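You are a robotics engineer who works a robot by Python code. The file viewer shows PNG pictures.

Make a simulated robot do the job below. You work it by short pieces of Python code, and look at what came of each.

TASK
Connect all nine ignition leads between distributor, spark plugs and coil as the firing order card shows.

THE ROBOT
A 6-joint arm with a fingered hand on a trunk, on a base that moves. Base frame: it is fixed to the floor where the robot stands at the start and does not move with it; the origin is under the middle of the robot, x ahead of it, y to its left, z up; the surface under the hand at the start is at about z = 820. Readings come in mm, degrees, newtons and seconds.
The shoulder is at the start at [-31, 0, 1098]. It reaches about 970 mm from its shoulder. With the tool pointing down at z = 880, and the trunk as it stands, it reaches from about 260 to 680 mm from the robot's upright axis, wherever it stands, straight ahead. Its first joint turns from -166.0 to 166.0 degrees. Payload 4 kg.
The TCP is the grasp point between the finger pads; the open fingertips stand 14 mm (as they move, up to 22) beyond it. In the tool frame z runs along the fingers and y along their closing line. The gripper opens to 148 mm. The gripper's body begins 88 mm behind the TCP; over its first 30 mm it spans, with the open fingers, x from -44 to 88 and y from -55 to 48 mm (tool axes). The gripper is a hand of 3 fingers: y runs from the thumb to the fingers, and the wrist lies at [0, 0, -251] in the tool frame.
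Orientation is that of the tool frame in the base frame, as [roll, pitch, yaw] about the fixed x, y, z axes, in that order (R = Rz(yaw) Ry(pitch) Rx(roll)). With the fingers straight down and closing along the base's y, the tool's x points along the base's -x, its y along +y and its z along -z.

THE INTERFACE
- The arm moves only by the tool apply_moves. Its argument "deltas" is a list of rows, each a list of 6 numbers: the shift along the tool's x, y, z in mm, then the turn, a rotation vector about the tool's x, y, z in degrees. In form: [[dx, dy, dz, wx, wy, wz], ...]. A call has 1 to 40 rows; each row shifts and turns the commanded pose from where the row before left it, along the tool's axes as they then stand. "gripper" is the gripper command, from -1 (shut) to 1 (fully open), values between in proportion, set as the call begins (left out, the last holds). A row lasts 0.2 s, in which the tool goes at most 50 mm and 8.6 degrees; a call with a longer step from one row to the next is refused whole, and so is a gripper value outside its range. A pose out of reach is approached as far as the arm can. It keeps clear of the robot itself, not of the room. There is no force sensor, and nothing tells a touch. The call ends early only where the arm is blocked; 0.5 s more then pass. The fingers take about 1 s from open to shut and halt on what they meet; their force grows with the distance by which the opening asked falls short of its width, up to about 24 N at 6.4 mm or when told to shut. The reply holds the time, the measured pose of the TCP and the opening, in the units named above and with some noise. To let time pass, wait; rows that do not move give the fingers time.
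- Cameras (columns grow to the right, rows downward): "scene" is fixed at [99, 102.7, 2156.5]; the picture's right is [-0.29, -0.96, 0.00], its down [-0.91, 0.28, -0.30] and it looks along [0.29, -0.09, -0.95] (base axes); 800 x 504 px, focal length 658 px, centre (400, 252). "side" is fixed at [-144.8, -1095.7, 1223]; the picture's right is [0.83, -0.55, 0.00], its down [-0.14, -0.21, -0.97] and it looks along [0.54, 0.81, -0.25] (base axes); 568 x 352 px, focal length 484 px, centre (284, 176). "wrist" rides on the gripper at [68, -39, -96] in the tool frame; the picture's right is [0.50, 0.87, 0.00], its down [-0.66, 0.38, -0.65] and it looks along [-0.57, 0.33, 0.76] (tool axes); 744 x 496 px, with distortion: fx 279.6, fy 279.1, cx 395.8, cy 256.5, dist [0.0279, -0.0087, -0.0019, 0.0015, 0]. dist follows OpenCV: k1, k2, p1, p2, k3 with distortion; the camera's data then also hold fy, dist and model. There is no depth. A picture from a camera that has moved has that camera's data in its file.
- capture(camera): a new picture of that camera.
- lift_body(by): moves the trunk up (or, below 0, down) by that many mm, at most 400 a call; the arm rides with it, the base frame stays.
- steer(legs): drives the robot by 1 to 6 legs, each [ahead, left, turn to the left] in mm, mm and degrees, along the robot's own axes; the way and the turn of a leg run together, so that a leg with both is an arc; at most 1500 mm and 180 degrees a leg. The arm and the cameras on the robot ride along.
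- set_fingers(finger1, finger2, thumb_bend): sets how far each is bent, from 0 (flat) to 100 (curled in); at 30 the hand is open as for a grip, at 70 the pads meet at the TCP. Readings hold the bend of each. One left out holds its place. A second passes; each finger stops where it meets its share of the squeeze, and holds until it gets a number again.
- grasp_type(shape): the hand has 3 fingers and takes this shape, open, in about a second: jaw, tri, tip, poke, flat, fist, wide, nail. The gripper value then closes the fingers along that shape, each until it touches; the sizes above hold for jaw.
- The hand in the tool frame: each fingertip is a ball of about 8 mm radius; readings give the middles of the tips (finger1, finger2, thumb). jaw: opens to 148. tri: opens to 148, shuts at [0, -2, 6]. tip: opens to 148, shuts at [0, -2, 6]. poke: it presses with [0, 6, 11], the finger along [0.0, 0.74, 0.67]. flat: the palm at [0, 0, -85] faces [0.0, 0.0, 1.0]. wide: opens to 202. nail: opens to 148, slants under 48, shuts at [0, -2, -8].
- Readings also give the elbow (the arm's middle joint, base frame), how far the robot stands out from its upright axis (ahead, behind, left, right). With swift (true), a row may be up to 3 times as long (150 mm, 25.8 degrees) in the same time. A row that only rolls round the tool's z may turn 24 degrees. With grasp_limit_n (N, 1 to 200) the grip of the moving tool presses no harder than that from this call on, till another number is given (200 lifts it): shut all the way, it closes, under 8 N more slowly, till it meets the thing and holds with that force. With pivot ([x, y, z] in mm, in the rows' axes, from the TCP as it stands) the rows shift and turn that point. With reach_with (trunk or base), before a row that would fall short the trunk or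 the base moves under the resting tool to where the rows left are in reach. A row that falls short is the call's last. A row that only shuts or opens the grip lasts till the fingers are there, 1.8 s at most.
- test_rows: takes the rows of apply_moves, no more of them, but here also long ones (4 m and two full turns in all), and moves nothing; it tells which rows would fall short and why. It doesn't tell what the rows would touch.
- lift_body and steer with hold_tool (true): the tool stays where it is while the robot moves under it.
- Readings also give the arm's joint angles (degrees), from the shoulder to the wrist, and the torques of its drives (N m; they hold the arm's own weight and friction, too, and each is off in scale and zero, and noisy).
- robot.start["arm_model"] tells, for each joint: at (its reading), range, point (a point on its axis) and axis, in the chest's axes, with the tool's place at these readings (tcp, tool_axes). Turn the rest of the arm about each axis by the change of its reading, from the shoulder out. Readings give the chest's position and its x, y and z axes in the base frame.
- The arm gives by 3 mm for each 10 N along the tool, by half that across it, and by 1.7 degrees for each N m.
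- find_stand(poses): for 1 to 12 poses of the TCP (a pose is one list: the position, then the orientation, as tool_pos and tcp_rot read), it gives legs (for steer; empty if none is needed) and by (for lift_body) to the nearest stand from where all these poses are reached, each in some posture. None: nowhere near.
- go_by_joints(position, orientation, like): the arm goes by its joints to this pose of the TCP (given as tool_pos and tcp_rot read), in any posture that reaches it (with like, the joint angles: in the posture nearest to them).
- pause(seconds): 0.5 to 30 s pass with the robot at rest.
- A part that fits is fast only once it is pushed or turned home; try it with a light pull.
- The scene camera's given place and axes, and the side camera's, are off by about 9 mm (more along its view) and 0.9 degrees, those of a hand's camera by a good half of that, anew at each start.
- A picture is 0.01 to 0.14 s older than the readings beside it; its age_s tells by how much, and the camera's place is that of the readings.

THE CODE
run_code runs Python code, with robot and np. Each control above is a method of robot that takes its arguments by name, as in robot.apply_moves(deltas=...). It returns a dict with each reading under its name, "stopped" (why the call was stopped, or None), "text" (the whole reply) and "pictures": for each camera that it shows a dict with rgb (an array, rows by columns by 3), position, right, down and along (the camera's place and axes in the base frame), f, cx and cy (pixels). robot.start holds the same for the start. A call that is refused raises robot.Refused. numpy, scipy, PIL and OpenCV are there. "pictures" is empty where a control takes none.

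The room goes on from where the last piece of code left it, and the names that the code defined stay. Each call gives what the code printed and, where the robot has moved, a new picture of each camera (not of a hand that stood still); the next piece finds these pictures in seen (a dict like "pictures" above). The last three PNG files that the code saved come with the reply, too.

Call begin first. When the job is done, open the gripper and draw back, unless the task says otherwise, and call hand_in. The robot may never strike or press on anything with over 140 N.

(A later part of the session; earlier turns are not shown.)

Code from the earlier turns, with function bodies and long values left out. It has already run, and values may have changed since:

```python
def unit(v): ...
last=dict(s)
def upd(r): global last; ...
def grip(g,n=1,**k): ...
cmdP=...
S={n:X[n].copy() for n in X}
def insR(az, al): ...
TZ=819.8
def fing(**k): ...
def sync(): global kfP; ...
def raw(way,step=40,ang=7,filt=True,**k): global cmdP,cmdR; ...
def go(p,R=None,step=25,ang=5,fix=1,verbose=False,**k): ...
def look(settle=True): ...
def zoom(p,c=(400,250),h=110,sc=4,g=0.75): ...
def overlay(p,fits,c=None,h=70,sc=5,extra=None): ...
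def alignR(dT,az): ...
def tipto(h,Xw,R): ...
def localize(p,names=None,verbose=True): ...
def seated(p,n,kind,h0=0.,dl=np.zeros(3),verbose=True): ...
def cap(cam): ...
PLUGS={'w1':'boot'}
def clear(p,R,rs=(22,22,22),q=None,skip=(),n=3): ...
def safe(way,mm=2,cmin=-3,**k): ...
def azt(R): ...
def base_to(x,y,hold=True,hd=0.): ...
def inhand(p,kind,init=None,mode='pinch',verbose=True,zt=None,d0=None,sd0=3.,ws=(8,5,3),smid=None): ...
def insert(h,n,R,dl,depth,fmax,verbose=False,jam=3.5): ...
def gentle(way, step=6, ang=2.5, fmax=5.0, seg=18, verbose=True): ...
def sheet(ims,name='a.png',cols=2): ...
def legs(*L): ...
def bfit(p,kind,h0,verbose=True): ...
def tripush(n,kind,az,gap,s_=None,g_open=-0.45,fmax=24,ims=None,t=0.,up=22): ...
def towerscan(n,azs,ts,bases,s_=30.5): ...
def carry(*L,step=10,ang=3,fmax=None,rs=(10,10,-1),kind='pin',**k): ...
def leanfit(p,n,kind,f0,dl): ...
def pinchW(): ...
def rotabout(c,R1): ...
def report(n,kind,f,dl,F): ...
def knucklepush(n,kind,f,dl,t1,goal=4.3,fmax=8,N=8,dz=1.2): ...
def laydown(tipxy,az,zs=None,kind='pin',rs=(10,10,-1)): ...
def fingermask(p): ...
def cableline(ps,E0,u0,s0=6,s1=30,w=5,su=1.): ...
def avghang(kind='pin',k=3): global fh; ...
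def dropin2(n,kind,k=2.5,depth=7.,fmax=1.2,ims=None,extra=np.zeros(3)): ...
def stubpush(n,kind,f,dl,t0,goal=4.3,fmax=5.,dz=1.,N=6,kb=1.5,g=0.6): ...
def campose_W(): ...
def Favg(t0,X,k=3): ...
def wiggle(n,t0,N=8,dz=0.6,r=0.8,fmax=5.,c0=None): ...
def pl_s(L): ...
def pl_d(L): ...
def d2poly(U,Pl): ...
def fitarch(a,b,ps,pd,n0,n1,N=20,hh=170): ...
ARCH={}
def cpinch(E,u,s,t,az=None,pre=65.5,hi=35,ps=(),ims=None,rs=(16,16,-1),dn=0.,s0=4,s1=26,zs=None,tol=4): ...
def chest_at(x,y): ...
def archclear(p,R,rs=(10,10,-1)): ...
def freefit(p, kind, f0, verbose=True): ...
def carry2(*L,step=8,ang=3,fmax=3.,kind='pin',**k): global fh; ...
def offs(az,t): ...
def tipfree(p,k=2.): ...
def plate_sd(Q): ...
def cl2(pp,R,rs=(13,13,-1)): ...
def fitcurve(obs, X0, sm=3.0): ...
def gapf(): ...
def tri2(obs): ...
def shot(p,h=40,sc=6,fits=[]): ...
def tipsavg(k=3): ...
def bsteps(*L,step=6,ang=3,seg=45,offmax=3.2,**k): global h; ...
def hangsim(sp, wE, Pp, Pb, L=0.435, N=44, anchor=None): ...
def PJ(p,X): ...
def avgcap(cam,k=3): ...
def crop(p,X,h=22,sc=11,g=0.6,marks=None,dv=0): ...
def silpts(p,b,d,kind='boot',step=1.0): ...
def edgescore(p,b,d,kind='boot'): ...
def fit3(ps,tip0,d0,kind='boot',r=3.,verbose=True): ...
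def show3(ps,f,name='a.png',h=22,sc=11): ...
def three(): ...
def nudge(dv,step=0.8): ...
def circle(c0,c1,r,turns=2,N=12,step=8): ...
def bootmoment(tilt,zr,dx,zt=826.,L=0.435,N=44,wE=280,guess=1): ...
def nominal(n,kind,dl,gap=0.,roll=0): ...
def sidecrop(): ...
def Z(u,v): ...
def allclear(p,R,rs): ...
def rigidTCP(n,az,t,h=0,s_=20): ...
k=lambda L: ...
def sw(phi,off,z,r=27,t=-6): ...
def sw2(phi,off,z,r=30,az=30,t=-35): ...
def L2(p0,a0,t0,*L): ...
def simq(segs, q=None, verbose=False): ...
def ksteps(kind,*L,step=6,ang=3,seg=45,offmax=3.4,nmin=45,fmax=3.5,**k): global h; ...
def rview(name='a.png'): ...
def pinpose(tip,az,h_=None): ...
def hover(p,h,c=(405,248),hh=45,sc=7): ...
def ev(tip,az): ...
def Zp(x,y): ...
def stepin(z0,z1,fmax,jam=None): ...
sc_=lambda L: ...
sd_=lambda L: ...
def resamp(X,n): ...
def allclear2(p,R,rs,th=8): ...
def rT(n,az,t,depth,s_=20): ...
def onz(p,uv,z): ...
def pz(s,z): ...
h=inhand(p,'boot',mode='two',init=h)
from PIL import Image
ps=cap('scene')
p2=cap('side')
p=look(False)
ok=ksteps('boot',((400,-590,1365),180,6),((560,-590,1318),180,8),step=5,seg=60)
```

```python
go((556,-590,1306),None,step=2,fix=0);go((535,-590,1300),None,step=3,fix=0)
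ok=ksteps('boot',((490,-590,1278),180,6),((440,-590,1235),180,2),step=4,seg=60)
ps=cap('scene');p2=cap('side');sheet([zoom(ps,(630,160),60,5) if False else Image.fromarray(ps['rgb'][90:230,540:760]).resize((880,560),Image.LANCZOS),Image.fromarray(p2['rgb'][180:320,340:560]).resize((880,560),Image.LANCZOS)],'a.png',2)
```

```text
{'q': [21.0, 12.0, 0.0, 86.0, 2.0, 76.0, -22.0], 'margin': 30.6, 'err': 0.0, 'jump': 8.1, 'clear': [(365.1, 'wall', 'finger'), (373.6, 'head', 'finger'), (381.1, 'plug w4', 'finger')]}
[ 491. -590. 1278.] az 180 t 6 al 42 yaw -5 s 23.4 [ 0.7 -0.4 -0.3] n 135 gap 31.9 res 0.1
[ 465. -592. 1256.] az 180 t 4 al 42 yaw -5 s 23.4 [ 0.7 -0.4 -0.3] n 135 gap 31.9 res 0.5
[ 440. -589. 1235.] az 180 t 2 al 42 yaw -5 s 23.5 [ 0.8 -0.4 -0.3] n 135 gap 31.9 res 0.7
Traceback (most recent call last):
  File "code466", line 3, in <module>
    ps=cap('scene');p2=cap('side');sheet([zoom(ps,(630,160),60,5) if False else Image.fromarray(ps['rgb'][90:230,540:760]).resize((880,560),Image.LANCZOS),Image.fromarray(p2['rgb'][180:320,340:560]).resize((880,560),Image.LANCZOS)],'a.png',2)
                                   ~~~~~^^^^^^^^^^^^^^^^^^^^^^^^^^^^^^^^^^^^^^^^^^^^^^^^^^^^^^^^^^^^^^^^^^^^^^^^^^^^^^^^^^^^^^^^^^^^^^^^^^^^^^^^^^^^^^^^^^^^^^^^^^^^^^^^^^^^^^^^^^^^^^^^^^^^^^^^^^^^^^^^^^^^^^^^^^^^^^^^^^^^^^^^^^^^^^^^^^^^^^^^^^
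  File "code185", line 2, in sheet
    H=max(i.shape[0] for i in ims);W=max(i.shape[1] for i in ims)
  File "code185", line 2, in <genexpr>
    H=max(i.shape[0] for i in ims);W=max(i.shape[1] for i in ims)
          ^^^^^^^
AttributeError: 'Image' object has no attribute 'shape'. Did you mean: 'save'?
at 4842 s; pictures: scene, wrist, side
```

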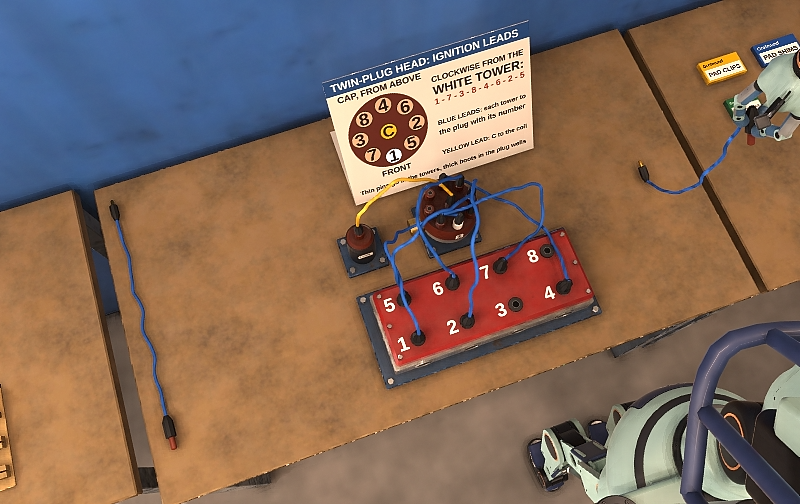

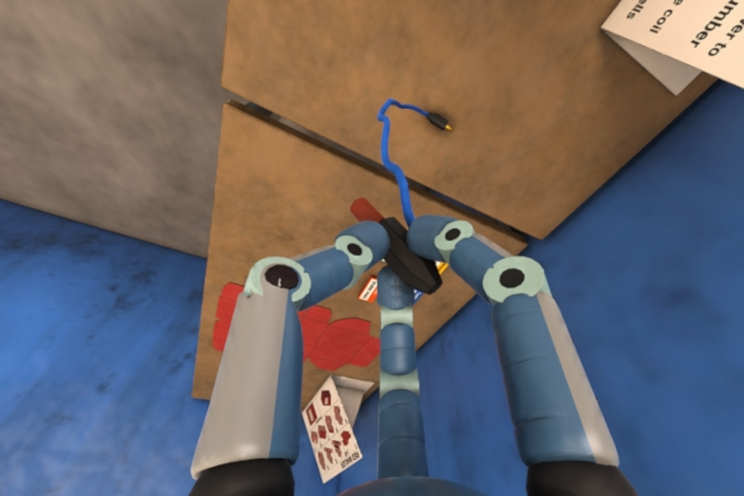

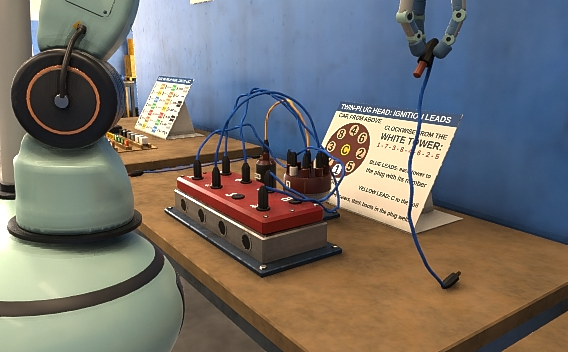

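```python
print(PLUGS)
for k,v in ARCH.items(): print(k,np.round(resamp(v,12) if False else v[::max(1,len(v)//10)]).astype(int).tolist())
```

```text
{'w1': 'boot', 'T1': 'pin', 'w5': 'boot', 'T5': 'pin', 'w4': 'boot', 'TC': 'pin', 'K': 'pin', 'w6': 'boot', 'T6': 'pin', 'w2': 'boot', 'T2': 'pin', 'T4': 'pin', 'w7': 'boot', 'T7': 'pin'}
2 [[320, -97, 969], [326, -97, 998], [334, -98, 1027], [343, -102, 1055], [355, -107, 1081], [373, -111, 1104], [396, -117, 1122], [421, -127, 1135], [448, -136, 1138], [475, -143, 1131], [500, -151, 1118], [520, -159, 1099], [537, -167, 1075], [547, -174, 1049], [553, -179, 1020], [555, -183, 991]]
6 [[400, -95, 969], [403, -85, 997], [406, -75, 1024], [411, -65, 1051], [421, -55, 1077], [435, -47, 1102], [451, -41, 1125], [474, -41, 1141], [498, -49, 1128], [519, -61, 1112], [536, -76, 1094], [550, -92, 1074], [560, -109, 1053], [569, -127, 1031], [576, -147, 1010], [582, -166, 989]]
5 [[394, 7, 969], [398, 10, 997], [404, 12, 1025], [412, 15, 1053], [421, 17, 1080], [430, 11, 1106], [439, -12, 1122], [452, -36, 1130], [465, -61, 1135], [475, -87, 1126], [485, -111, 1113], [495, -133, 1096], [506, -149, 1075], [514, -160, 1049], [519, -166, 1021], [522, -171, 992]]
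Y [[544, 51, 991], [544, 50, 1012], [544, 47, 1034], [545, 40, 1054], [546, 27, 1071], [549, 11, 1086], [553, -6, 1098], [557, -24, 1108], [560, -43, 1101], [561, -61, 1089], [562, -77, 1075], [563, -93, 1061], [563, -107, 1045], [561, -119, 1027], [557, -130, 1009], [552, -139, 990]]
1 [[315, 1, 970], [328, 4, 995], [344, 9, 1018], [367, 13, 1033], [394, 15, 1036], [422, 16, 1037], [450, 17, 1038], [477, 16, 1032], [491, 4, 1011], [502, -10, 989], [513, -27, 969], [521, -48, 951], [529, -72, 941], [531, -98, 953], [524, -120, 971], [508, -139, 989]]
4 [[330, -298, 968], [362, -306, 955], [394, -310, 941], [426, -314, 926], [456, -315, 911], [482, -300, 894], [510, -288, 882], [537, -272, 876], [555, -246, 873], [573, -223, 891], [586, -202, 914], [592, -180, 939], [595, -158, 965], [597, -136, 991]]
7 [[403, -195, 969], [413, -218, 952], [424, -242, 937], [436, -266, 925], [450, -291, 916], [471, -311, 920], [493, -317, 938], [513, -320, 961], [527, -308, 983], [524, -283, 1000], [521, -255, 1009], [517, -226, 1013], [515, -196, 1009], [514, -167, 1001], [514, -137, 994], [517, -108, 988]]
at 4842 s; pictures: none, as the robot has not moved
```

```python
for az in range(110,260,10):
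    R=alignR(h['d'],az);o=[]
    for dz in (3,-22):
        p=tipto(h,S['w8']+[0,0,dz],R);o.append((clear(p,R,(17,17,13),n=2),allclear2(p,R,(17,17,13),15)))
    print(az,o)
print()
for az in range(0,360,30):
    R=insR(az,8);p=S['w8']+[0,0,25+6.];print(az,clear(p,R,(28,28,28),n=2),allclear2(p,R,(28,28,28),15))
```

```text
110 [([(18.8, 'plug w7', 'finger'), (36.7, 'head', 'finger')], ''), ([(11.7, 'head', 'finger'), (13.4, 'plug w7', 'finger')], '2:8palm 4:7f2')]
120 [([(31.0, 'plug w7', 'finger'), (36.7, 'head', 'finger')], ''), ([(11.7, 'head', 'finger'), (22.3, 'plug w4', 'finger')], '4:6f2')]
130 [([(36.7, 'head', 'finger'), (41.0, 'plug w4', 'finger')], ''), ([(11.7, 'head', 'finger'), (22.4, 'plug w7', 'cam')], '4:5f2')]
140 [([(36.7, 'head', 'finger'), (39.8, 'plug w4', 'finger')], ''), ([(11.7, 'head', 'finger'), (28.5, 'plug w4', 'finger')], '4:5f2')]
150 [([(30.0, 'plug w4', 'finger'), (36.7, 'head', 'finger')], ''), ([(11.7, 'head', 'finger'), (26.2, 'plug w4', 'finger')], '4:5f2')]
160 [([(17.8, 'plug w4', 'finger'), (36.7, 'head', 'finger')], ''), ([(11.7, 'head', 'finger'), (13.1, 'plug w4', 'finger')], '4:6f2')]
170 [([(4.7, 'plug w4', 'finger'), (36.7, 'head', 'finger')], '4:10th'), ([(-0.5, 'plug w4', 'finger'), (11.7, 'head', 'finger')], '4:7f2')]
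180 [([(-7.5, 'plug w4', 'finger'), (36.7, 'head', 'finger')], '4:0th'), ([(-11.9, 'plug w4', 'finger'), (11.7, 'head', 'finger')], '4:-4th')]
190 [([(-5.7, 'plug w4', 'finger'), (36.7, 'head', 'finger')], '4:0th'), ([(-10.1, 'plug w4', 'finger'), (11.7, 'head', 'finger')], '4:-3th')]
200 [([(6.8, 'plug w4', 'finger'), (36.7, 'head', 'finger')], '4:3th'), ([(2.4, 'plug w4', 'finger'), (11.7, 'head', 'finger')], '4:-2th')]
210 [([(19.9, 'plug w4', 'finger'), (36.7, 'head', 'finger')], '4:5th'), ([(11.7, 'head', 'finger'), (15.4, 'plug w4', 'finger')], '4:-5th')]
220 [([(29.9, 'plug w4', 'finger'), (36.7, 'head', 'finger')], '4:9th'), ([(11.7, 'head', 'finger'), (27.6, 'plug w4', 'finger')], '4:-8th')]
230 [([(36.7, 'head', 'finger'), (38.6, 'plug w4', 'finger')], '4:11th'), ([(11.7, 'head', 'finger'), (32.9, 'plug w4', 'finger')], '4:-9th')]
240 [([(36.7, 'head', 'finger'), (43.5, 'plug w4', 'finger')], '4:13th'), ([(11.7, 'head', 'finger'), (30.2, 'plug w4', 'finger')], '4:-10th')]
250 [([(36.7, 'head', 'finger'), (41.6, 'plug w4', 'finger')], '4:14th'), ([(11.7, 'head', 'finger'), (29.3, 'plug w4', 'finger')], '4:-7th')]

0 [(16.9, 'head', 'finger'), (45.4, 'plug w7', 'finger')] 4:2f1
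30 [(16.9, 'head', 'finger'), (34.8, 'plug w4', 'finger')] 4:8f1
60 [(16.9, 'head', 'finger'), (21.5, 'plug w4', 'finger')] 4:4f2 7:13th
90 [(16.9, 'head', 'finger'), (27.5, 'plug w7', 'finger')] 4:-5f2
120 [(16.9, 'head', 'finger'), (41.0, 'plug w7', 'finger')] 4:3f2
150 [(16.9, 'head', 'finger'), (30.0, 'plug w4', 'finger')] 4:9f2
180 [(9.5, 'plug w4', 'finger'), (16.9, 'head', 'finger')] 4:3th
210 [(16.9, 'head', 'finger'), (25.5, 'plug w4', 'finger')] 4:-9th
240 [(16.9, 'head', 'finger'), (48.8, 'plug w4', 'finger')] 4:-2th
270 [(16.9, 'head', 'finger'), (31.4, 'plug w4', 'finger')] 4:3th
300 [(16.9, 'head', 'finger'), (20.9, 'plug w4', 'finger')] 4:5f1
330 [(16.9, 'head', 'finger'), (32.0, 'plug w4', 'finger')] 4:-5f1
at 4842 s; pictures: none, as the robot has not moved
```

```python
R8=alignR(h['d'],135);p8=tipto(h,S['w8']+[0,0,30],R8);print(p8,azt(R8))
WAY=[((420,-480,1170),155,12),((405,-380,1090),140,28),(tuple(p8),135,42),(tuple(p8-[0,0,55]),135,42)]
for b in [(-18,-419),(-80,-419),(-140,-419),(-80,-520),(-140,-520),(-80,-300),(-140,-300)]:
    print(b,simq([(b,WAY)]))
```

```text
[ 401.9  -284.73 1005.74] (np.float64(135.0), np.float64(41.62858898780618))
(-18, -419) [(18, 21, [-40.0, 32.0, 0.0, 125.0, -76.0, 46.0, 153.0])]
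(-80, -419) [(28, 19, [-35.0, 36.0, 0.0, 116.0, -74.0, 46.0, 144.0])]
(-140, -419) [(26, 17, [-31.0, 40.0, 0.0, 105.0, -71.0, 45.0, 134.0])]
(-80, -520) [(35, 16, [-44.0, 42.0, 0.0, 102.0, -62.0, 53.0, 137.0])]
(-140, -520) [(30, 14, [-40.0, 46.0, 0.0, 91.0, -60.0, 54.0, 129.0])]
(-80, -300) [(20, 23, [-20.0, 31.0, 0.0, 126.0, -93.0, 39.0, 152.0])]
(-140, -300) [(14, 23, [-18.0, 36.0, 0.0, 115.0, -87.0, 38.0, 141.0])]
at 4842 s; pictures: none, as the robot has not moved
```

```python
print(simq([((-80,-470),WAY)]))
base_to(-80,-470)
ok=ksteps('boot',*WAY[:2],step=5,seg=45)
print(ok,last['joint angles'])
```

```text
[(32, 17, [-40.0, 39.0, 0.0, 109.0, -68.0, 49.0, 140.0])]
base [-79.9, -471.1, 0.1] None []
{'q': [-23.0, 14.0, 0.0, 114.0, -41.0, 42.0, 93.0], 'margin': 32.9, 'err': 0.0, 'jump': 11.5, 'clear': [(122.5, 'plug w4', 'finger'), (151.1, 'head', 'finger'), (168.7, 'plug w7', 'cam')]}
[ 434. -553. 1213.] az 172 t 5 al 42 yaw -5 s 23.4 [ 0.8 -0.4 -0.3] n 133 gap 31.9 res 0.3
[ 427. -515. 1192.] az 164 t 8 al 42 yaw -5 s 23.6 [ 0.8 -0.6 -0.4] n 128 gap 31.9 res 0.4
[ 421. -480. 1170.] az 155 t 12 al 42 yaw -5 s 23.5 [ 0.9 -0.7 -0.5] n 132 gap 31.9 res 0.5
[ 416. -447. 1143.] az 150 t 17 al 41 yaw -5 s 23.3 [0.  0.3 0.3] n 127 gap 31.9 res 0.5
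[ 411. -413. 1116.] az 145 t 23 al 42 yaw -5 s 23.5 [ 0.8 -0.5 -0.4] n 126 gap 31.9 res 0.2
[ 404. -379. 1090.] az 140 t 28 al 42 yaw -4 s 23.6 [ 1.  -0.7 -0.5] n 126 gap 31.9 res 0.5
True [-23.3, 13.7, 0.0, 114.2, -40.4, 42.6, 92.2]
at 4857 s; pictures: scene, wrist, side
```

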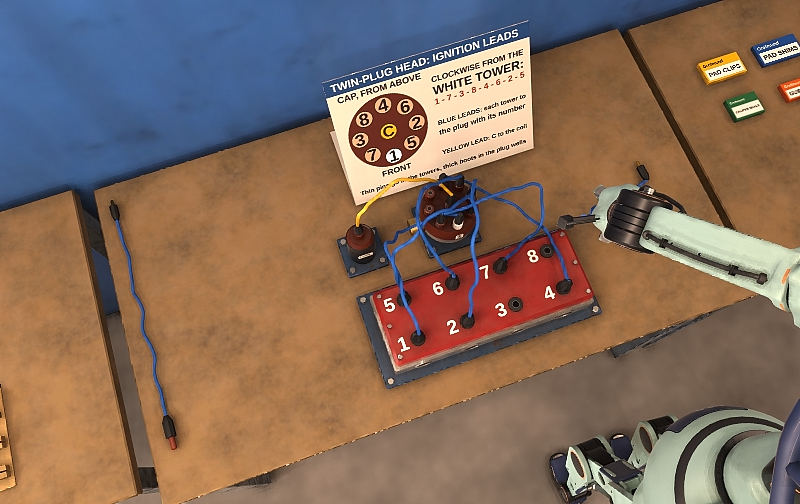

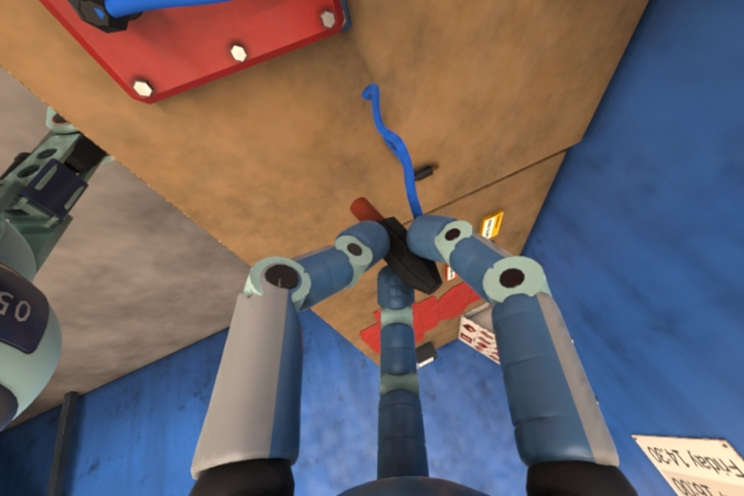

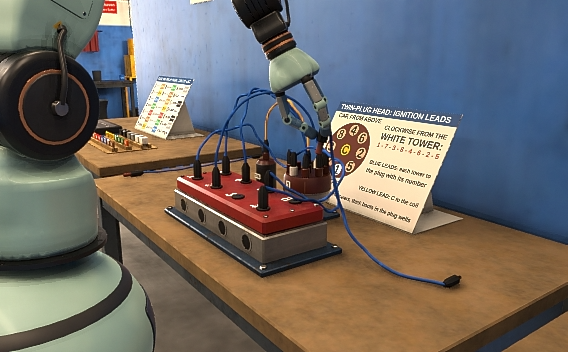

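```python
ok=ksteps('boot',((403,-305,1045),136,38),(tuple(p8),135,42),step=4,seg=40)
if ok:
    R8=alignR(h['d'],135);go(tipto(h,S['w8']+[0,0,14],R8),R8,step=3,fix=1);p=look();dl=localize(p);h=inhand(p,'boot',h,mode='two')
    sheet([overlay(p,h,c=(385,235),h=70,sc=4)],'a.png',1)
```

```text
{'q': [-40.0, 32.0, 0.0, 109.0, -63.0, 52.0, 133.0], 'margin': 32.9, 'err': 0.0, 'jump': 9.0, 'clear': [(49.9, 'plug w4', 'finger'), (55.7, 'plug w7', 'finger'), (63.6, 'head', 'finger')]}
[ 403. -356. 1076.] az 139 t 31 al 42 yaw -5 s 23.5 [ 0.8 -0.5 -0.4] n 117 gap 31.9 res 0.5
[ 404. -330. 1060.] az 137 t 35 al 42 yaw -4 s 23.5 [ 0.9 -0.6 -0.5] n 114 gap 31.9 res 0.3
[ 402. -304. 1044.] az 136 t 38 al 42 yaw -5 s 23.5 [ 0.8 -0.6 -0.5] n 113 gap 31.9 res 0.1
[ 403. -295. 1027.] az 136 t 40 al 42 yaw -4 s 23.4 [ 0.8 -0.6 -0.4] n 124 gap 31.9 res 0.5
[ 402. -284. 1005.] az 135 t 42 al 42 yaw -4 s 23.4 [ 0.9 -0.6 -0.5] n 124 gap 31.9 res 0.7
rings [('w8', [0.1, -1.0])] -> true minus believed [ 0.05  0.37 -0.44]
in hand: tip [ -5.55 -26.73  44.18] al 43.5 yaw -3.3 s 23.5 off [ 1.  -0.7 -0.6] n 124 206 rms 0.26 tipd [17.0, 14.9, 18.7] | W [ 407.41 -292.44  938.53] [-0.01  0.03 -1.  ]
at 4869 s; pictures: scene, wrist, side, a.png
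```

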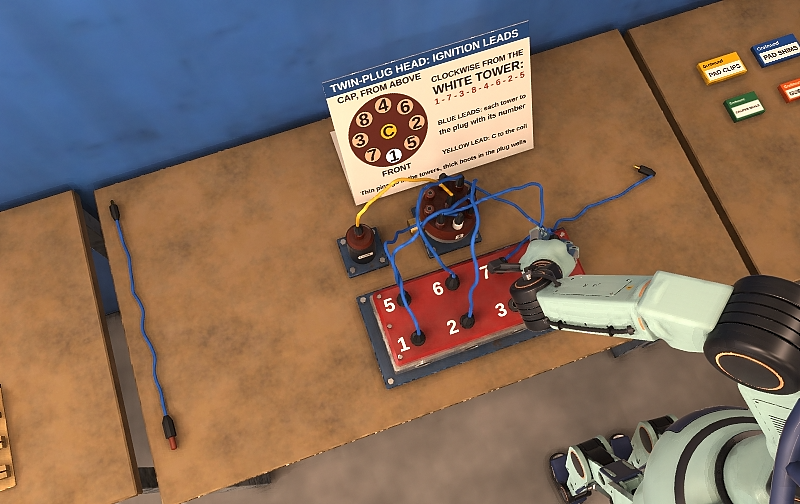

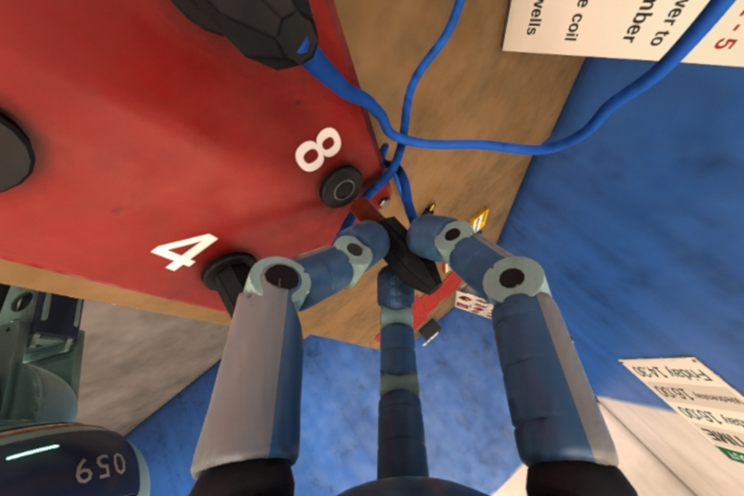

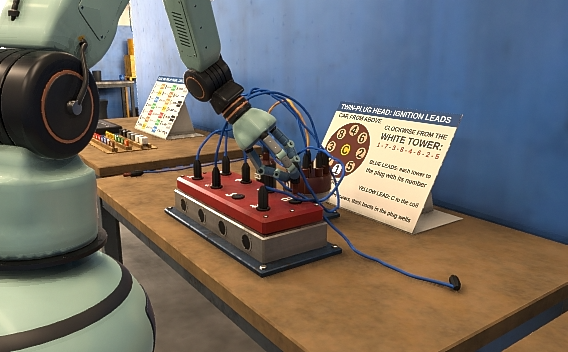

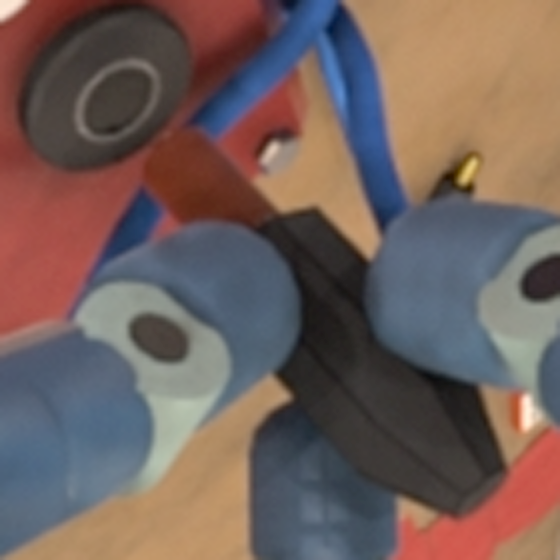

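```python
R8=alignR(h['d'],135);go(tipto(h,S['w8']-dl+[0,0,6],R8),R8,step=2,ang=1,fix=1);p=look();dl=localize(p);h=inhand(p,'boot',h,mode='two')
sheet([hover(p,h,c=(375,225),hh=55,sc=6)],'a.png',1)
```

```text
rings [('w8', [-0.5, 0.1])] -> true minus believed [0.43 0.02 0.08]
in hand: tip [ -6.6  -25.59  44.9 ] al 41.3 yaw -5.1 s 23.4 off [ 0.6 -0.3 -0.2] n 119 202 rms 0.18 tipd [16.5, 15.2, 18.7] | W [ 408.24 -295.72  931.76] [ 0.01 -0.05 -1.  ]
at 4871 s; pictures: scene, wrist, side, a.png
```

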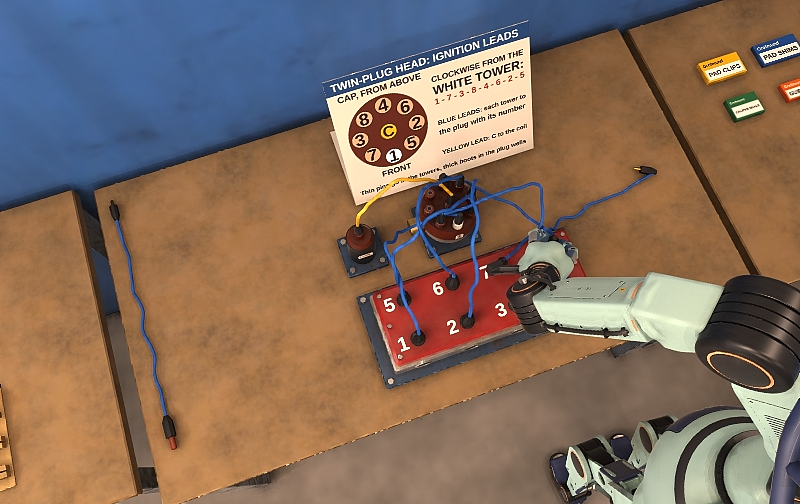

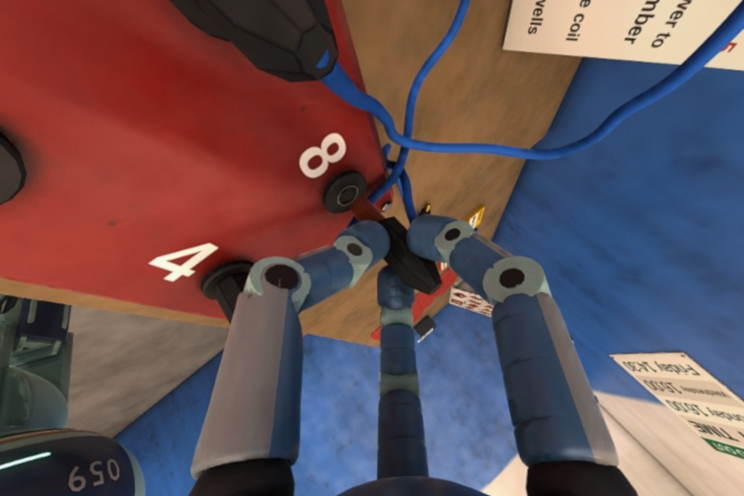

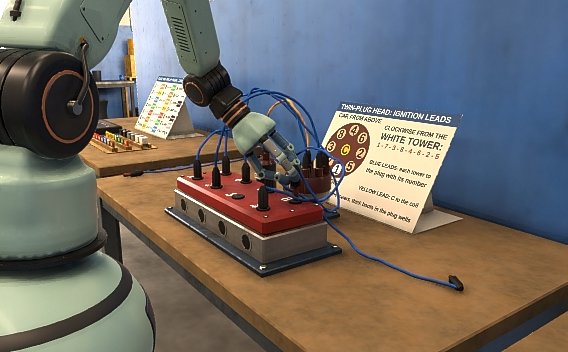

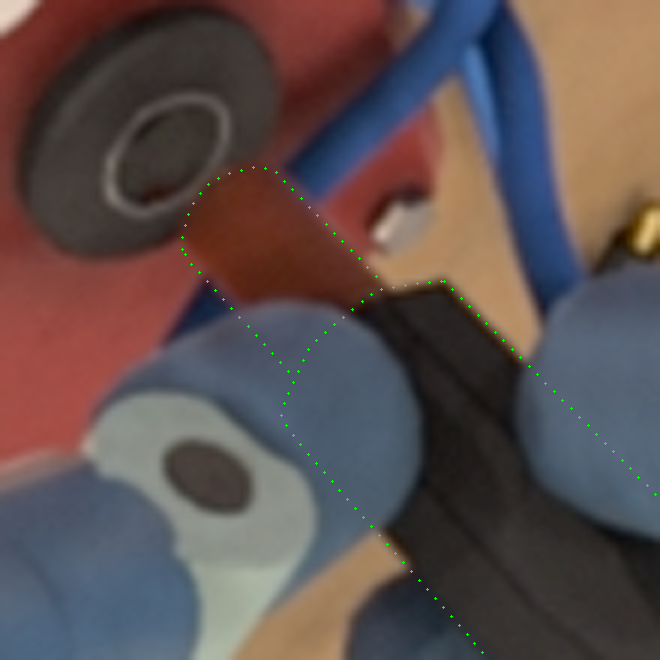

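```python
hs=[h]
for i in range(2):
    p=look();hs.append(inhand(p,'boot',h,mode='two'))
h=dict(h);h['tip']=np.median([x['tip'] for x in hs],0);h['d']=unit(np.median([x['d'] for x in hs],0));print(h['tip'],h['d'])
R8=alignR(h['d'],135);res,t0,tg=insert(h,'w8',R8,dl,24,12)
p=look();h3=inhand(p,'boot',h,mode='two');sheet([hover(p,h3,c=(375,225),hh=55,sc=6)],'a.png',1)
```

```text
in hand: tip [ -6.56 -25.4   45.12] al 41.1 yaw -5.0 s 23.4 off [ 0.7 -0.4 -0.3] n 121 203 rms 0.23 tipd [16.6, 15.2, 18.8] | W [ 408.47 -295.9   931.72] [ 0.01 -0.05 -1.  ]
in hand: tip [ -6.57 -25.39  45.13] al 41.1 yaw -5.0 s 23.4 off [ 0.7 -0.4 -0.3] n 120 203 rms 0.21 tipd [16.6, 15.2, 18.9] | W [ 408.48 -295.91  931.73] [ 0.01 -0.05 -1.  ]
[ -6.57 -25.4   45.12] [-0.09 -0.65  0.75]
done -2:-1.1 -0:-0.6 0:-1.2 2:-1.4 2:-1.3 4:-0.8 4:-0.7 6:-0.6 6:0.8 8:0.9 8:1.0 10:2.3 10:3.0 12:1.9 12:1.6 14:2.1 14:1.6 16:3.3 16:3.4 18:3.9 18:5.9 20:7.8 20:7.6 22:8.1 22:8.7 24:7.9 F [ 0.13 -0.19  7.95] [[13.5, 7.1, 7.9], [-16.5, 10.5, 10.6], [-0.3, -16.0, 6.1]]
in hand: tip [  3.92 -31.61  31.84] al 59.5 yaw 6.0 s 22.9 off [-0.5  0.5  0.9] n 91 227 rms 0.24 tipd [14.3, 15.7, 14.3] | W [ 405.25 -277.26  907.97] [-0.08  0.35 -0.93]
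at 4887 s; pictures: scene, wrist, side, a.png
```

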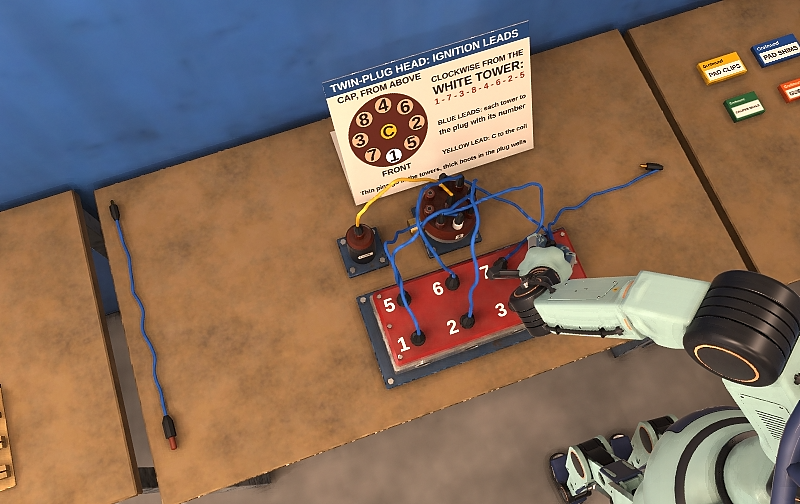

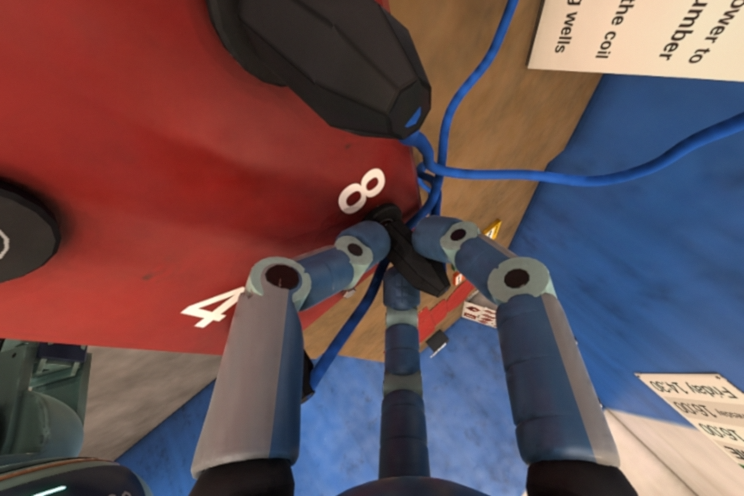

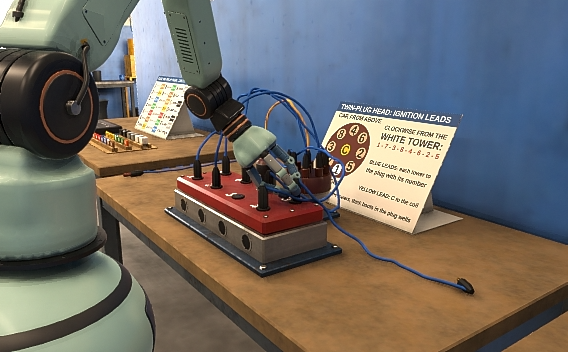

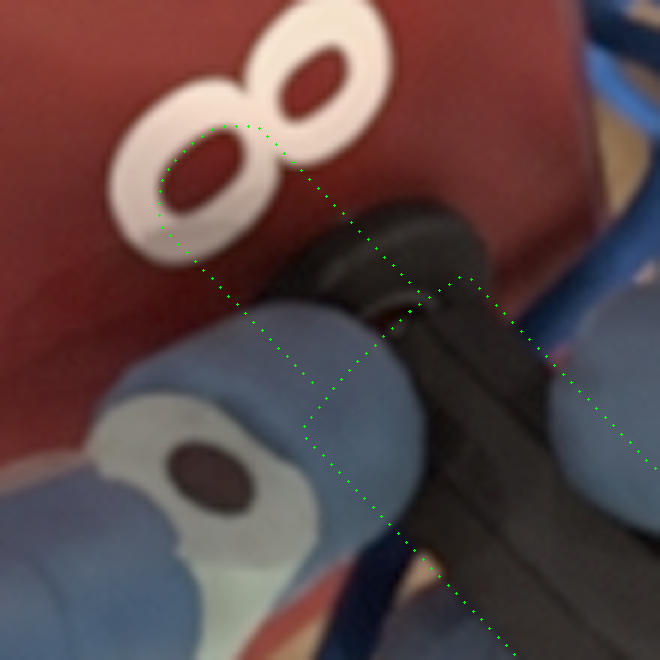

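```python
raw([(cmdP+[0,0,4],None)],1.5,1,filt=False);fing(finger1=60,finger2=60);sync()
go(cmdP+[0,0,12],None,step=2,fix=0);grip(-0.45,3);sync();go(cmdP+[0,0,6],None,step=2,fix=1)
p=look();dl=localize(p);f=seated(p,'w8','boot',5,dl);sheet([overlay(p,f,c=(390,230),h=60,sc=5)],'a.png',1);print(cmdP,last['fingertips'])
```

```text
bend [60.0, 60.0, 66.0] tips [[21.1, 13.3, 5.8], [-21.3, 12.1, 6.0], [-0.3, -16.0, 6.1]]
rings [] -> true minus believed [0. 0. 0.]
w8 gap 3.1 dir [ 0.01  0.04 -1.  ] 108 191
[ 400.63 -285.35  971.28] [[25.0, 13.8, 5.8], [-24.2, 13.9, 6.0], [0.1, -28.4, 6.2]]
at 4893 s; pictures: scene, wrist, side, a.png
```

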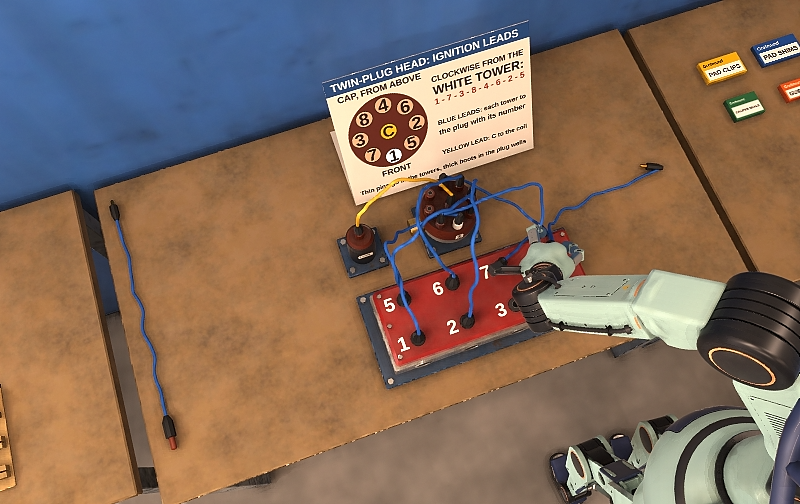

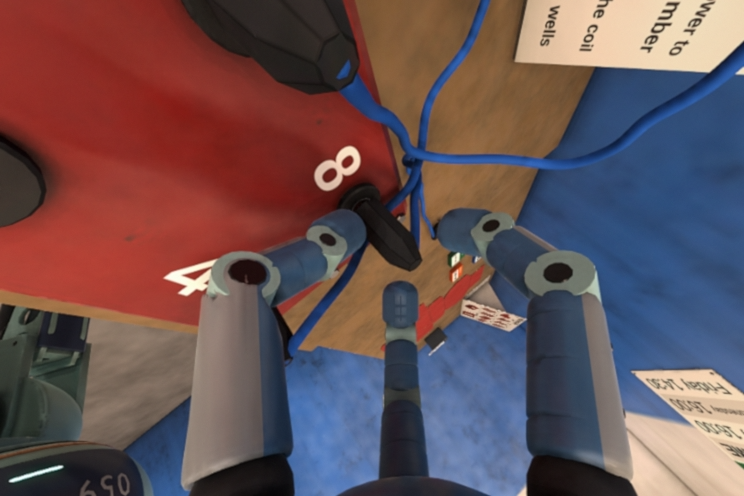

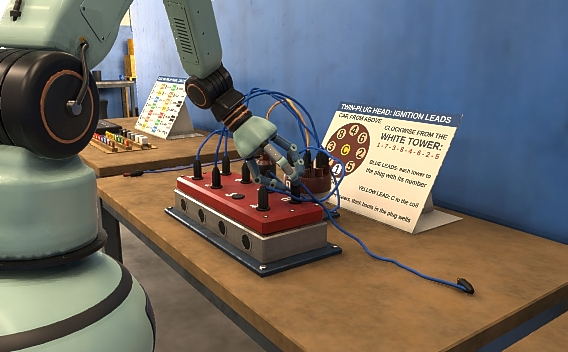

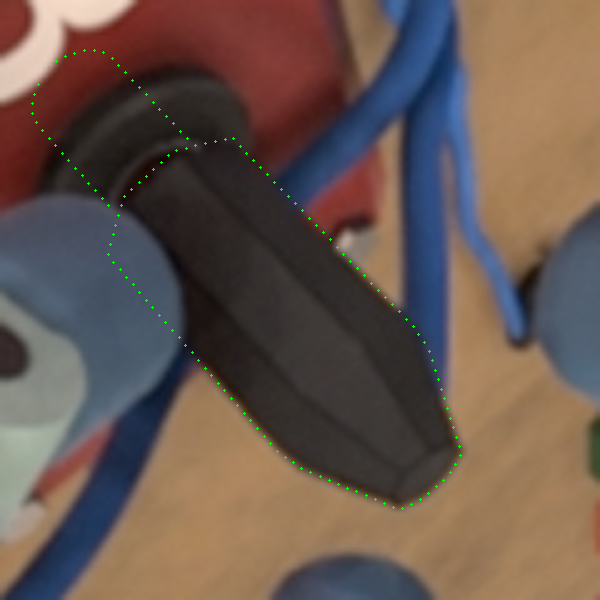

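```python
ims=[];f=tripush('w8','boot',145,3.5,ims=ims,t=8);sheet(ims,'a.png',2)
```

```text
w8 gap 4.7 dir [ 0.   -0.01 -1.  ] 105 172
closed [-0.32 -0.17 -2.13] [[13.4, 8.0, 4.7], [-13.5, 8.3, 5.6], [-0.2, -13.9, 5.8]]
1:0.5 2:2.4 3:3.7 4:3.1 5:4.7 6:5.5 7:6.9 8:6.8 9:7.3 10:7.5 11:7.3 12:11.1 13:12.9 14:11.3 15:12.8 16:13.5 17:14.1 18:17.6 [-0.85  0.53 17.61] lat [-1.65  0.28  0.  ] [[12.5, 9.4, 6.0], [-13.1, 9.4, 4.2], [0.2, -13.1, 5.0]]
w8 gap 2.8 dir [ 0.01 -0.06 -1.  ] 88 149
at 4916 s; pictures: scene, wrist, side, a.png
```

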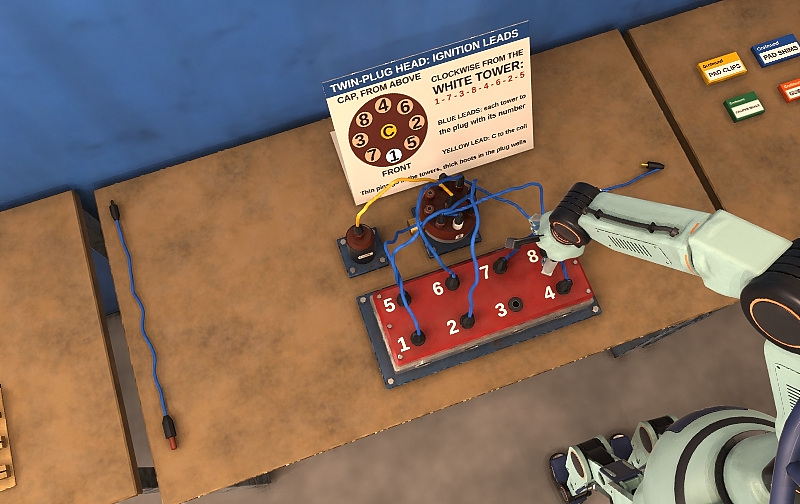

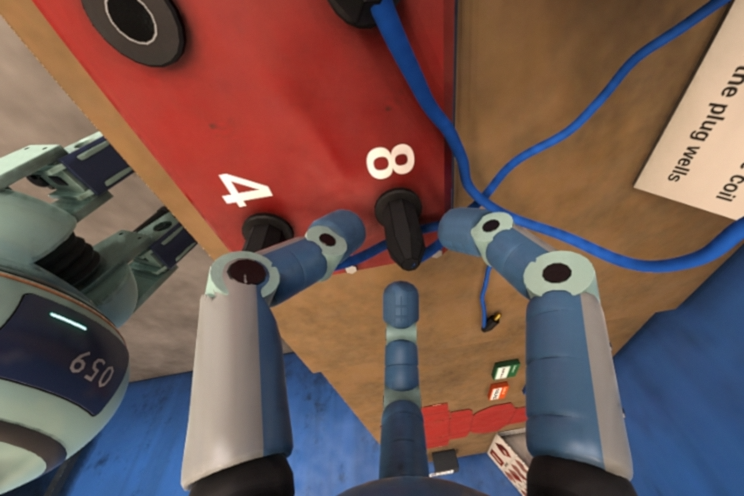

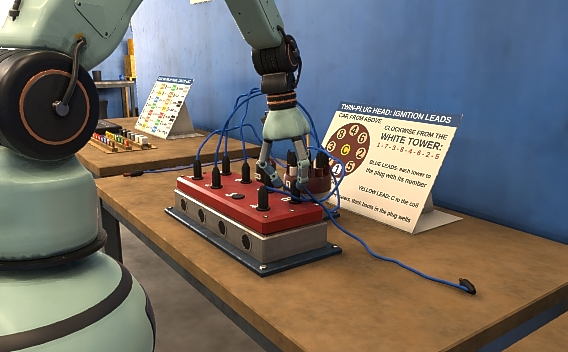

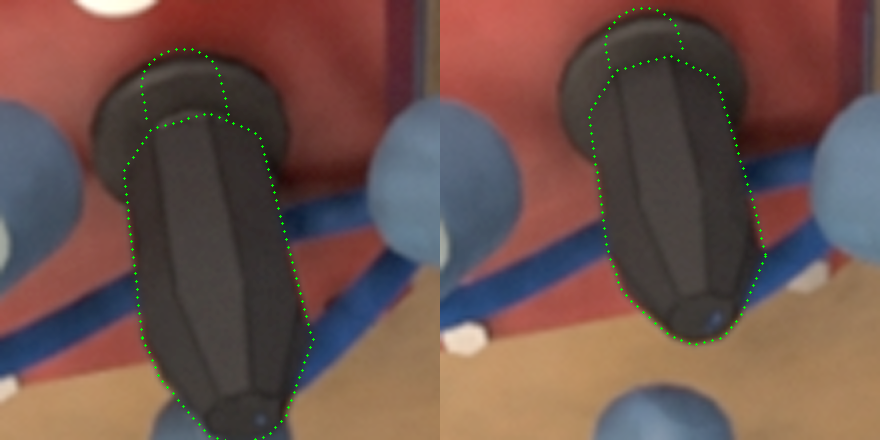

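```python
way=legs(((400,-283,985),135,25),((398,-280,978),135,46));print(safe(way,rs=(28,28,28)))
gentle(way,step=4,ang=3);go(cmdP,None,fix=1)
p=look();dl=localize(p);f=seated(p,'w8','boot',0,dl)
sheet([overlay(p,nominal('w8','boot',dl),c=(385,225),h=50,sc=7),zoom(p,(370,205),30,11,0.5)],'a.png',2)
```

```text
{'q': [-42.0, 37.0, 0.0, 110.0, -68.0, 54.0, 141.0], 'margin': 31.0, 'err': 0.0, 'jump': 14.3, 'clear': [(8.9, 'plug w8', 'finger'), (24.7, 'head', 'finger'), (38.6, 'plug w4', 'finger')]}
felt [0.2, 0.5, 0.3, 0.4, 0.6]
rings [] -> true minus believed [0. 0. 0.]
w8 gap 0.7 dir [ 0.01 -0.02 -1.  ] 112 189
at 4922 s; pictures: scene, wrist, side, a.png
```

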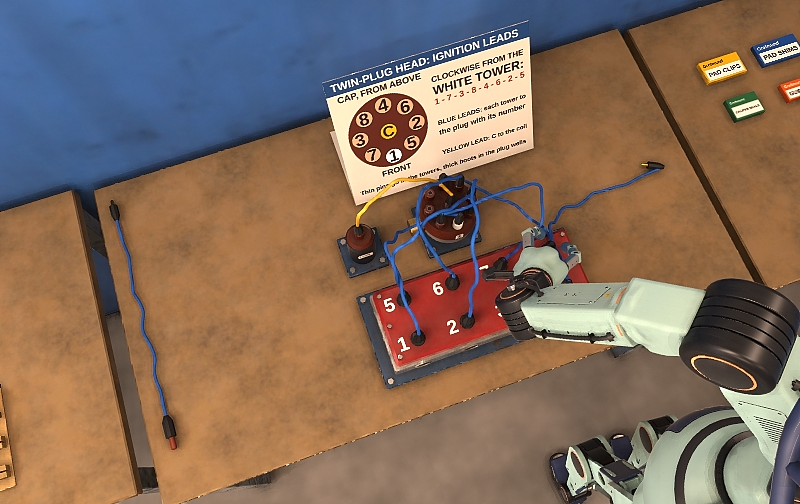

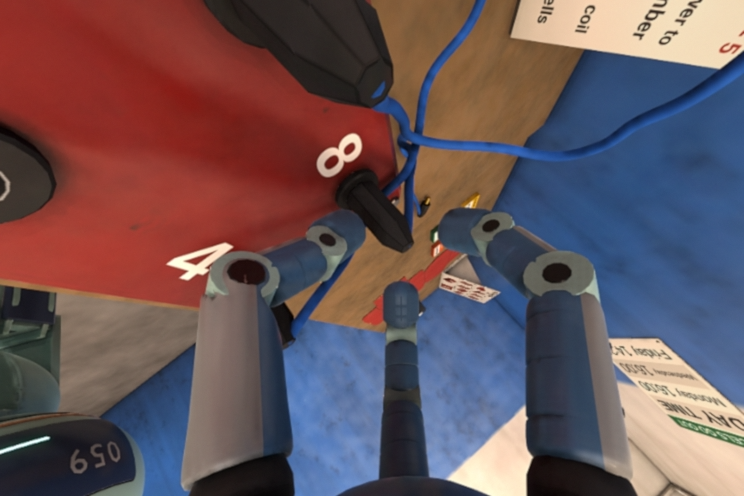

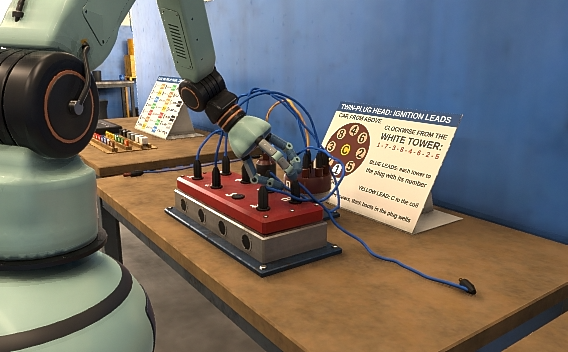

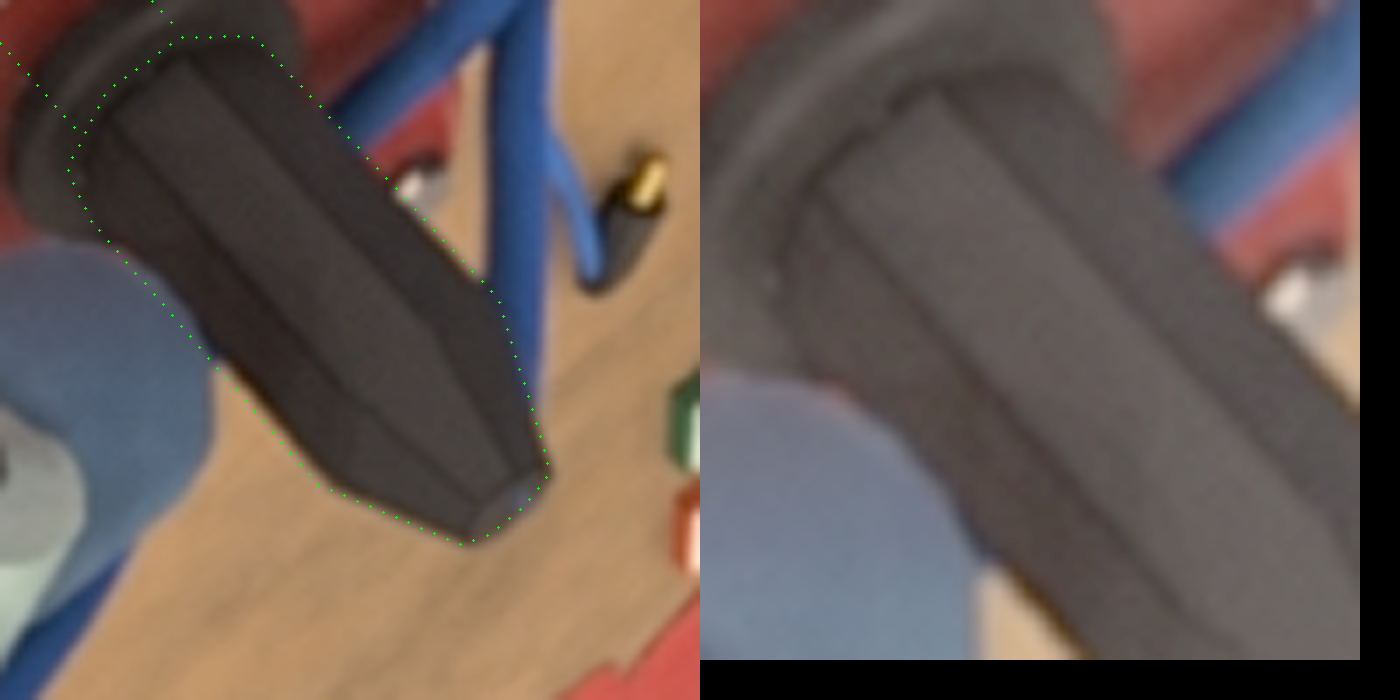

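```python
gentle(legs(((400,-283,985),138,22)),step=4,ang=3)
ims=[];f=tripush('w8','boot',145,0.5,ims=ims,t=8,fmax=21);sheet(ims,'a.png',2)
```

```text
felt [0.5, 0.7, 0.7]
w8 gap 2.0 dir [ 0.01 -0.08 -1.  ] 96 164
closed [ 1.38 -0.85 -2.54] [[11.9, 7.9, 5.8], [-12.9, 8.3, 4.7], [0.6, -15.2, 5.0]]
1:-2.2 2:-0.0 3:2.8 4:3.1 5:5.8 6:8.0 7:10.1 8:9.8 9:11.5 10:13.4 11:15.0 12:15.6 13:16.3 14:20.1 15:19.3 16:21.9 [-1.56  0.2  21.9 ] lat [-0.94 -0.2   0.  ] [[12.1, 9.3, 3.4], [-11.9, 8.7, 6.0], [0.4, -14.4, 4.3]]
w8 gap 2.3 dir [ 0.01 -0.06 -1.  ] 89 148
at 4945 s; pictures: scene, wrist, side, a.png
```

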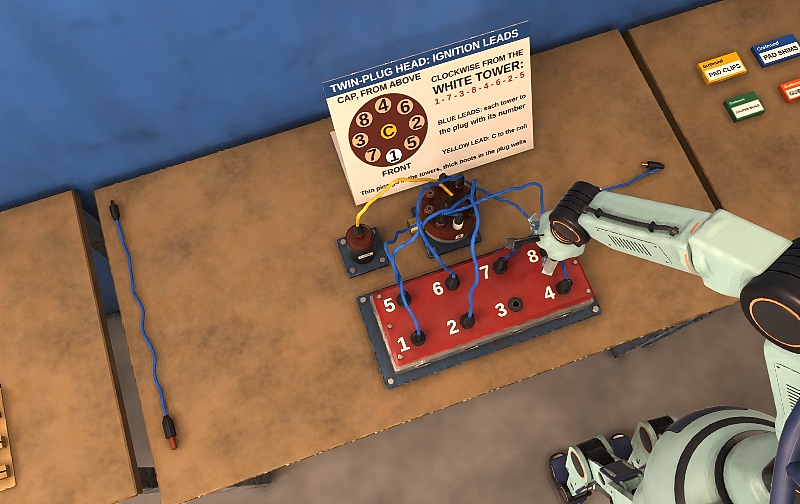

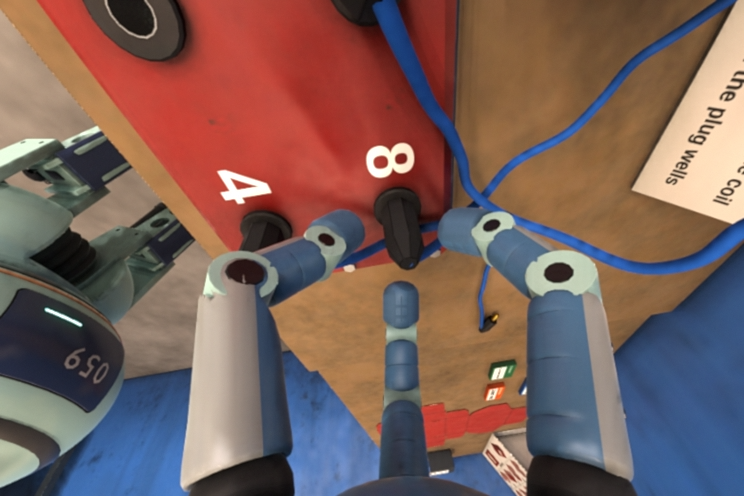

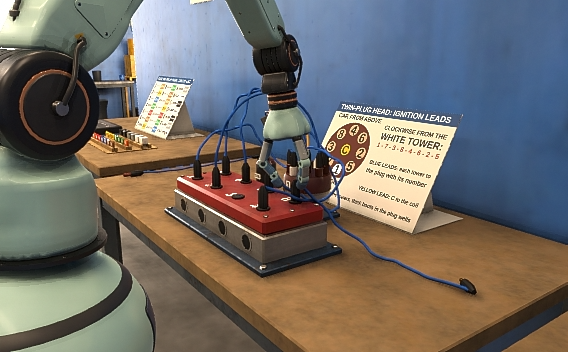

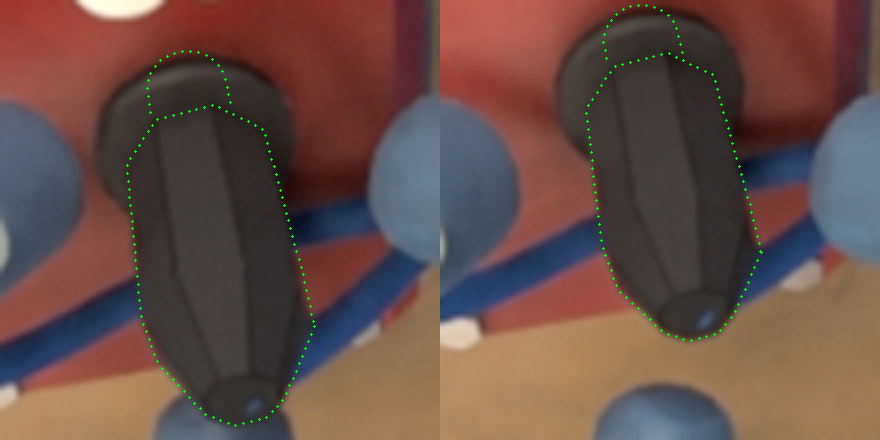

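```python
gentle(legs(((400,-290,1060),145,5),((380,-330,1180),180,0)),step=8,ang=4,seg=40)
ps=cap('scene')
print('L1 pin',onz(ps,(112,201),TZ+8),onz(ps,(117,221),TZ+8),'boot',onz(ps,(167,416),TZ+9),onz(ps,(174,449),TZ+9))
Image.fromarray(ps['rgb'][170:480,60:260]).resize((600,930),Image.LANCZOS).save('a.png');print(last['chest position'],last['joint angles'])
```

```text
felt [0.1, 0.5, 0.4, 0.5, 0.5, 0.6, 0.6]
L1 pin [817. 542. 828.] [767. 539. 828.] boot [329. 512. 829.] [264. 511. 829.]
[-113.6, -472.9, 1170.5] [-17.9, 13.3, 0.0, 93.1, -1.4, 69.9, 18.3]
at 4953 s; pictures: scene, wrist, side, a.png
```

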